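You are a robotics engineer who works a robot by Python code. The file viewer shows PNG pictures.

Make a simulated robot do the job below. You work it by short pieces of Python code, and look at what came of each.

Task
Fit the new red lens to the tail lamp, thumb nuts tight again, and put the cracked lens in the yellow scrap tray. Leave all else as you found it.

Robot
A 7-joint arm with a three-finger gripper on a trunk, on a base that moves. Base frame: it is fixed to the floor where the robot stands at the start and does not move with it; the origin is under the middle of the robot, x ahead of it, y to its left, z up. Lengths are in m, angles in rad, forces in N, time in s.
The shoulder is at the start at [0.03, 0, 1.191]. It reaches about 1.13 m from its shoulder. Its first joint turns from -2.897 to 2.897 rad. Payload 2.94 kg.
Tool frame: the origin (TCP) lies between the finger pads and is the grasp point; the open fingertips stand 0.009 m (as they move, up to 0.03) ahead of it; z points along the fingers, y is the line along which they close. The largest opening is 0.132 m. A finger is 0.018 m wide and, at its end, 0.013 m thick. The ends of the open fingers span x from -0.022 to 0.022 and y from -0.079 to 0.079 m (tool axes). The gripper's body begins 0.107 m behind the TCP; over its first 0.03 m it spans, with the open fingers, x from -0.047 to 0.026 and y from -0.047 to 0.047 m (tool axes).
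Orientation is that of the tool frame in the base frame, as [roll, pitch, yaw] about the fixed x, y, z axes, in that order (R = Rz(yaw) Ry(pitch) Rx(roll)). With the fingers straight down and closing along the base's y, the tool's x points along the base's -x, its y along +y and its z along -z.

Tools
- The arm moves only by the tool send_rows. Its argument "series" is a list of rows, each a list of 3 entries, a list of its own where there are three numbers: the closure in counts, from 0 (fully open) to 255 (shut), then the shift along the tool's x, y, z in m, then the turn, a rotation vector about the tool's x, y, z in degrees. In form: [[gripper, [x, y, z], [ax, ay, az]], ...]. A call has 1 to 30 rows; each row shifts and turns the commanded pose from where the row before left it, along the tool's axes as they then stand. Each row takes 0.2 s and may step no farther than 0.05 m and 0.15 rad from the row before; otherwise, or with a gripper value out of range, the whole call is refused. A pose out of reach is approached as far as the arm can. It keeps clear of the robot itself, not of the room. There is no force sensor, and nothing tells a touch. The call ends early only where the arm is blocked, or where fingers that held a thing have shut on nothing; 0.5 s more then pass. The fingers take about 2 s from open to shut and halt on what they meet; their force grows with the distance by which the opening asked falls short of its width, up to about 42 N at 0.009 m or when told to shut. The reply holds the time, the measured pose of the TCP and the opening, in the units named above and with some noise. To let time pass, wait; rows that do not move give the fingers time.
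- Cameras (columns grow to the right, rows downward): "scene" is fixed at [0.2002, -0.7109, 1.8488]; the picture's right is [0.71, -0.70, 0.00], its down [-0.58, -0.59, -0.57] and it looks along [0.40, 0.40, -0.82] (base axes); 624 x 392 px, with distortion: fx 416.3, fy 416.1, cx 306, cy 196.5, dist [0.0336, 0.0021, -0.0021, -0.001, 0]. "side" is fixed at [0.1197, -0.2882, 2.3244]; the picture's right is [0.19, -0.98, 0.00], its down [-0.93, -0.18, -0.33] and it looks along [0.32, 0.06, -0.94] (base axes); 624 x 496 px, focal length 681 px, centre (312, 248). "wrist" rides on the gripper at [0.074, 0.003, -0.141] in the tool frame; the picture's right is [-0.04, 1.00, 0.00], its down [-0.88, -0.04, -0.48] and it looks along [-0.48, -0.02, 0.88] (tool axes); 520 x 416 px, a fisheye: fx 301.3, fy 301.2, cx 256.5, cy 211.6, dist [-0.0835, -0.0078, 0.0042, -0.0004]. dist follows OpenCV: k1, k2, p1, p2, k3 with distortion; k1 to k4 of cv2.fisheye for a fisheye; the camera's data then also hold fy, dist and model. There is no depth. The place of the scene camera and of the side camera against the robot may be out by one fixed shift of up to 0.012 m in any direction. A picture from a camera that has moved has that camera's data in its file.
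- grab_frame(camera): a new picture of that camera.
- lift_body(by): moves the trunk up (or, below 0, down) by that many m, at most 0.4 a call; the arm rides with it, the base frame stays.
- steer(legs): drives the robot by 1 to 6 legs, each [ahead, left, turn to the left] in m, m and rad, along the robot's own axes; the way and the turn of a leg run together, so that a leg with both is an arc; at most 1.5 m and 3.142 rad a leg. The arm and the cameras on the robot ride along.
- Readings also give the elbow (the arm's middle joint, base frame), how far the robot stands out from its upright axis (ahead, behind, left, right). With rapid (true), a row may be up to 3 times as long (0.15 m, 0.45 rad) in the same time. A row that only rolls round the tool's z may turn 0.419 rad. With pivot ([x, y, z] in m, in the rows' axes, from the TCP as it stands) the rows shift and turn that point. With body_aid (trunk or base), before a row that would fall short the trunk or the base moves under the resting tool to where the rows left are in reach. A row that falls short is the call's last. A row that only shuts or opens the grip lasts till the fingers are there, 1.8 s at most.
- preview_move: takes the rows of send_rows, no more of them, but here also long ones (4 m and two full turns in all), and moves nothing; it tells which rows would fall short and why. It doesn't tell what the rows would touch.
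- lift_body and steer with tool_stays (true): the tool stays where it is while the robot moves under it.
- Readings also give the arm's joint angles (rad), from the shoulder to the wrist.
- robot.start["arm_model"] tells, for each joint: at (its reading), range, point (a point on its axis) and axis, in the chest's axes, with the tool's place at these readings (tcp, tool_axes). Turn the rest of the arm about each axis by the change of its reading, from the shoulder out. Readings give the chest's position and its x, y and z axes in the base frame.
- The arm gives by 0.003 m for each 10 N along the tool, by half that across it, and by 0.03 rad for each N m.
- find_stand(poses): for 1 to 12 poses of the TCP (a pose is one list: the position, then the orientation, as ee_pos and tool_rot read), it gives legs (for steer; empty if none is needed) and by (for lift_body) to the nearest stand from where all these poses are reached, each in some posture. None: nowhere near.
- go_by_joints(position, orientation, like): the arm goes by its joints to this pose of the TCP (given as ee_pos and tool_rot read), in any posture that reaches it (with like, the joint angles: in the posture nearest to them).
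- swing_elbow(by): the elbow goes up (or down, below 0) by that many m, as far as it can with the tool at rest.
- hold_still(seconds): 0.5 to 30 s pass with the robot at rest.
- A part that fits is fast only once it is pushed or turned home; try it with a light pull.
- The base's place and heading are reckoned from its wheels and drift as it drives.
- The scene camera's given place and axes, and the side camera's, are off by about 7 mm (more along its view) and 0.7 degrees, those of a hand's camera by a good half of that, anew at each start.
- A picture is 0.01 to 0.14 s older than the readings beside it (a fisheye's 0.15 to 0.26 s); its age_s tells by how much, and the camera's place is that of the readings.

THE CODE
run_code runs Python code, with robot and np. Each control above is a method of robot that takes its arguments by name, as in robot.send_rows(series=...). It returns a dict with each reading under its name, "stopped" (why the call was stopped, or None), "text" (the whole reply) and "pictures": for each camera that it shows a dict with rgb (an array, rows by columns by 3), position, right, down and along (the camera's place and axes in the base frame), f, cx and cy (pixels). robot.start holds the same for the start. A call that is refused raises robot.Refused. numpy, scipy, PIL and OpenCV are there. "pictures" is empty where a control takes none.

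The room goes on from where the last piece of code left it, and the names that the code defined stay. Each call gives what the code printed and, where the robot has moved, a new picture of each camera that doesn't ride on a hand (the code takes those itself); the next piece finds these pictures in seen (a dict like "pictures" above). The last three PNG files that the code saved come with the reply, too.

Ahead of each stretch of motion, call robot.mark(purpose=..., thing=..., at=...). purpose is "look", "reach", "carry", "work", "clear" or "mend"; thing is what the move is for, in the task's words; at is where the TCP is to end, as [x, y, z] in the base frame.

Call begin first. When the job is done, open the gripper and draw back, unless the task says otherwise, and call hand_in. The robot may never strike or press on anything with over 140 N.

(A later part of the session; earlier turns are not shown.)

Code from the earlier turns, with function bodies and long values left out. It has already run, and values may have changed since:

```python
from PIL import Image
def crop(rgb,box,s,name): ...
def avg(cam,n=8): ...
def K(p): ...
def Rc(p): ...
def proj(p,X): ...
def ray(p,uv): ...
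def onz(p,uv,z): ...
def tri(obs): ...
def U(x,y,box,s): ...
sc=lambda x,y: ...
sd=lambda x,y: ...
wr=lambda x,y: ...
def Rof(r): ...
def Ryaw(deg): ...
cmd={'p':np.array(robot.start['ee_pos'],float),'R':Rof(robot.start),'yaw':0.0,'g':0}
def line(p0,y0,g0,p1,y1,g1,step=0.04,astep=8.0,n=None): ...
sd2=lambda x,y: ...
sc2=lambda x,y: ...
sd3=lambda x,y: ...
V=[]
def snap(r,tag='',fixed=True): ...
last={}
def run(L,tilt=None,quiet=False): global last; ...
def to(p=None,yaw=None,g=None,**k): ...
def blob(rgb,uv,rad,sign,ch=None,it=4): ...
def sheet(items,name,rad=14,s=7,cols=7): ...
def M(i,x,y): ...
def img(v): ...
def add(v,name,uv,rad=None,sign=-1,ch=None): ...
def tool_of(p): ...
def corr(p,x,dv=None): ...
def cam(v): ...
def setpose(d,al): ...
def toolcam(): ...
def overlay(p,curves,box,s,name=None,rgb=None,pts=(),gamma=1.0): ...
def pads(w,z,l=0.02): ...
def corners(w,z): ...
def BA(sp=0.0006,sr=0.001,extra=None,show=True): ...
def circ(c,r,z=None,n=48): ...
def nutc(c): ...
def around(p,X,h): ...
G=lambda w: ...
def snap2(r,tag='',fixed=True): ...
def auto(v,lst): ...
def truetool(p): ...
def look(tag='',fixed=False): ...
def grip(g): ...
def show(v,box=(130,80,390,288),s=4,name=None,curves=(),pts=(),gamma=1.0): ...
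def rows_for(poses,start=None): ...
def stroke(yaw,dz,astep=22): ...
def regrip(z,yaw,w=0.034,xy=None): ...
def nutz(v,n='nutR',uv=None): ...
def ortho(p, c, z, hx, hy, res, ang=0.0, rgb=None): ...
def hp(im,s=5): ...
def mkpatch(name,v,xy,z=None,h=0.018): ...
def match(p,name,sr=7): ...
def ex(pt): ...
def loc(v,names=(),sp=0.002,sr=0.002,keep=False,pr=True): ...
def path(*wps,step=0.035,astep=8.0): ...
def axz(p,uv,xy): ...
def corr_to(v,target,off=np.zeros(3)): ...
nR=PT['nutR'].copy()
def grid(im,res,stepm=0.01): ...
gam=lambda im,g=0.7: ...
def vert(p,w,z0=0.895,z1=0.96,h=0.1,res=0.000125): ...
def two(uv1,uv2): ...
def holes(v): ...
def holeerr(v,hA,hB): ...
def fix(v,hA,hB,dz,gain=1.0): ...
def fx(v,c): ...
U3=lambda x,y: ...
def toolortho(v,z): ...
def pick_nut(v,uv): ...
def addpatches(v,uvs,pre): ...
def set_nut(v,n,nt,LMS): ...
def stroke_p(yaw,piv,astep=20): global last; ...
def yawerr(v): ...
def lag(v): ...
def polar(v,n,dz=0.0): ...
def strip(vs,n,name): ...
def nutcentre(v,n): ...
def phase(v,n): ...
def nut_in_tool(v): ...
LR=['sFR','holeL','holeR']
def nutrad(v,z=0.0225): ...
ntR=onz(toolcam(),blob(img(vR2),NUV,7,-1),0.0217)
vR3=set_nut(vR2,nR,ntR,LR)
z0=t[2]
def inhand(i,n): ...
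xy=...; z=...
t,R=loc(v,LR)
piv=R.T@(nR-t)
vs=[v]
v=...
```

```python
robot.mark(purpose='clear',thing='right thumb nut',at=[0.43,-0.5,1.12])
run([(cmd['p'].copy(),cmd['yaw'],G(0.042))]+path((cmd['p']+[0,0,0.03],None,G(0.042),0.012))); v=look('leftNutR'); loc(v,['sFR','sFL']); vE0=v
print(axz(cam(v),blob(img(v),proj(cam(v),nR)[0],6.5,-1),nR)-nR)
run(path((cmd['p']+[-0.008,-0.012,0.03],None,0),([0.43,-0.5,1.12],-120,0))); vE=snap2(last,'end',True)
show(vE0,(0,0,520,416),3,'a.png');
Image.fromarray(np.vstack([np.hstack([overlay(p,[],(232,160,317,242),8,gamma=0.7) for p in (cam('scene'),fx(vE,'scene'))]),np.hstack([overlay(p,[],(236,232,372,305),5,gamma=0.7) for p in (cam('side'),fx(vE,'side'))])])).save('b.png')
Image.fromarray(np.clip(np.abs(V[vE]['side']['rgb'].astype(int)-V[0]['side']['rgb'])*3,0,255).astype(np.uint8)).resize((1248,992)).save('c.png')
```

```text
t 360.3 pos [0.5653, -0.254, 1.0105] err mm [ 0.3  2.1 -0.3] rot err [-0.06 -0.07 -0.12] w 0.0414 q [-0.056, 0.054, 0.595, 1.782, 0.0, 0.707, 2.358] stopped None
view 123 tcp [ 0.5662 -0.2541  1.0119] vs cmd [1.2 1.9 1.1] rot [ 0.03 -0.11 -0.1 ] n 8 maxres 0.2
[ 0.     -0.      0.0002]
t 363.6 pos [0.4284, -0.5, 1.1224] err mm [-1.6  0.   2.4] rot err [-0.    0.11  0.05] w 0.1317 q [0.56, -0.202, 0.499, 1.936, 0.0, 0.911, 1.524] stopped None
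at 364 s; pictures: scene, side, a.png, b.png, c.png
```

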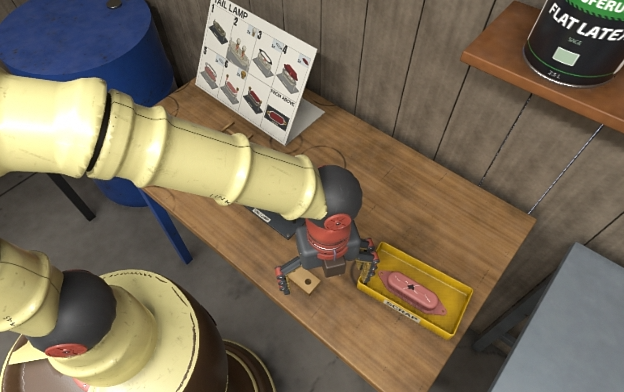

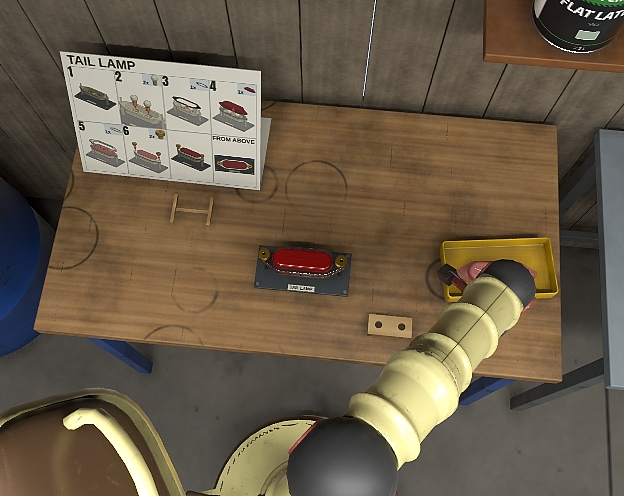

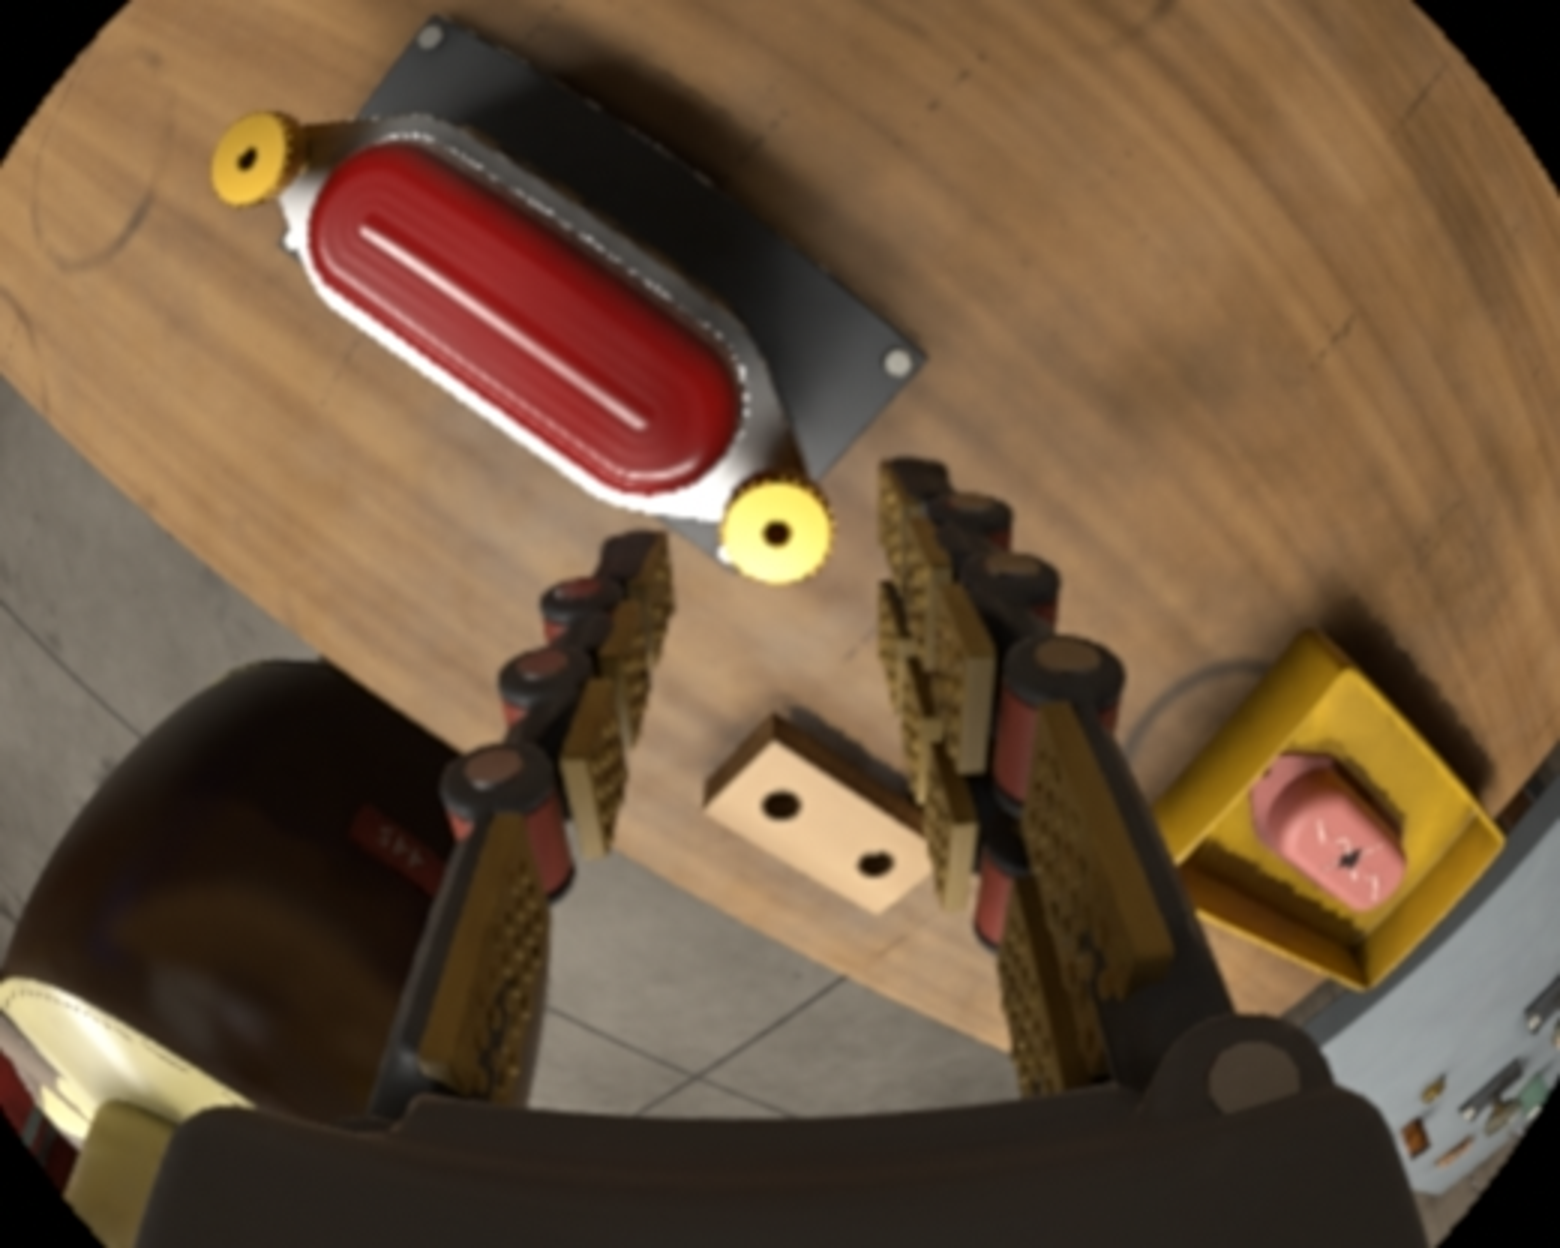

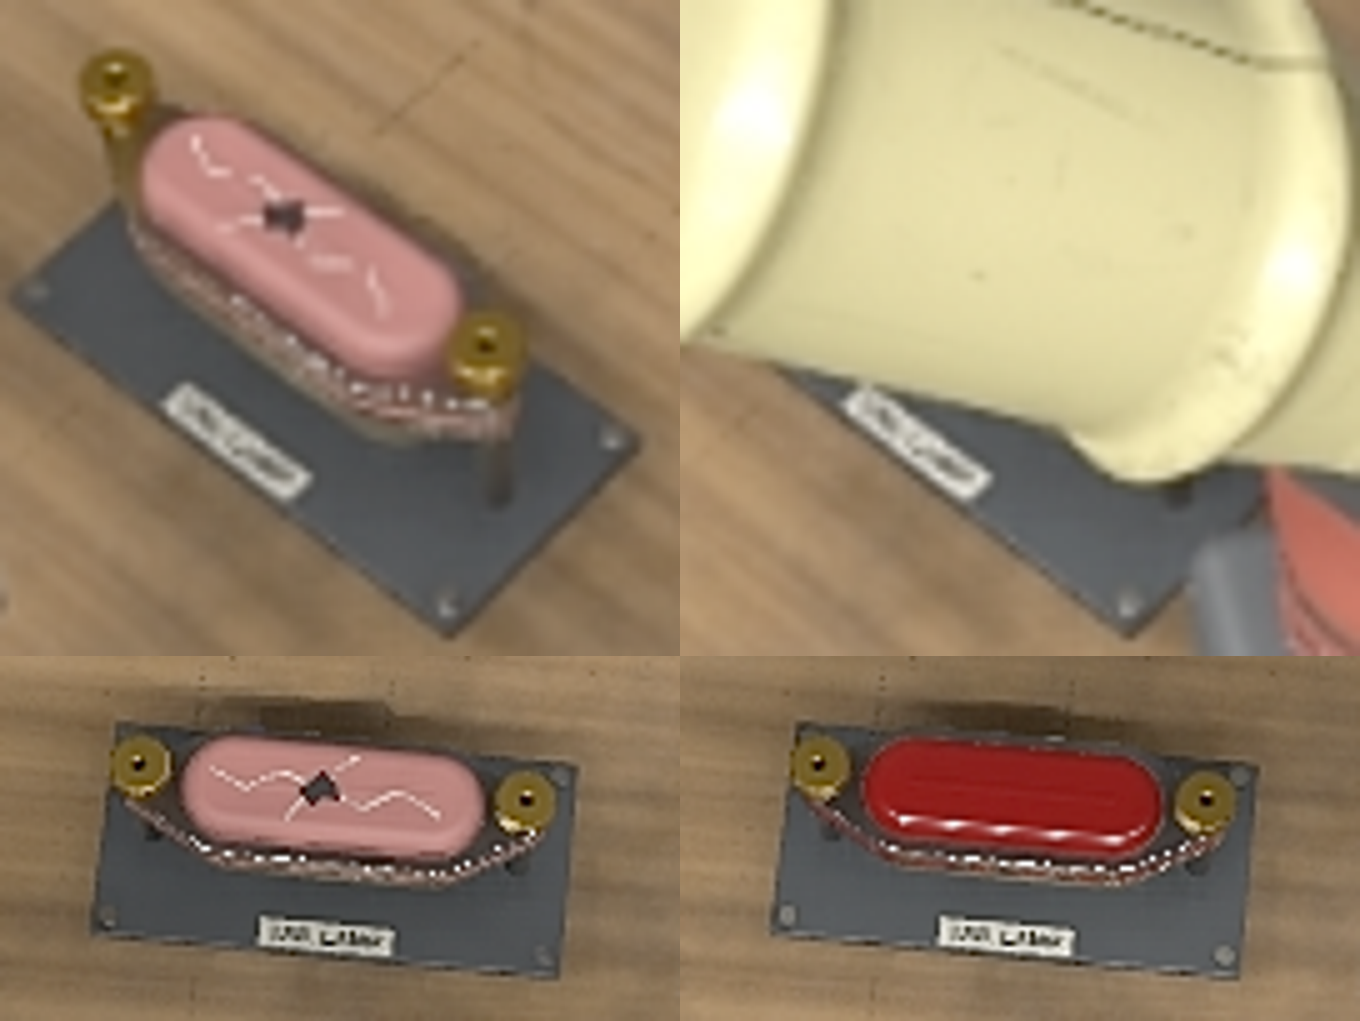

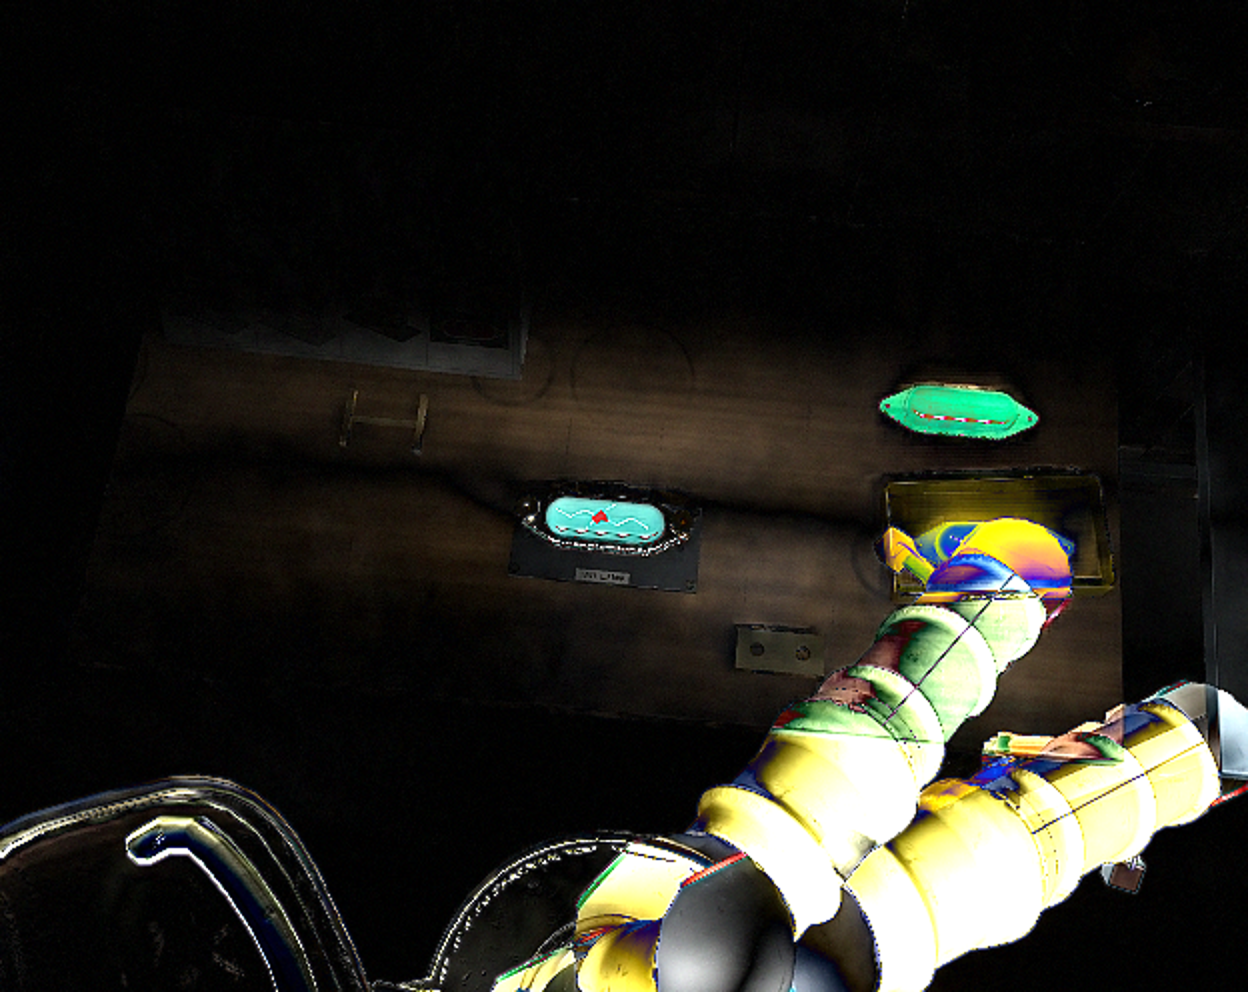

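Request:
hand_in()

```text
Handed in.
```

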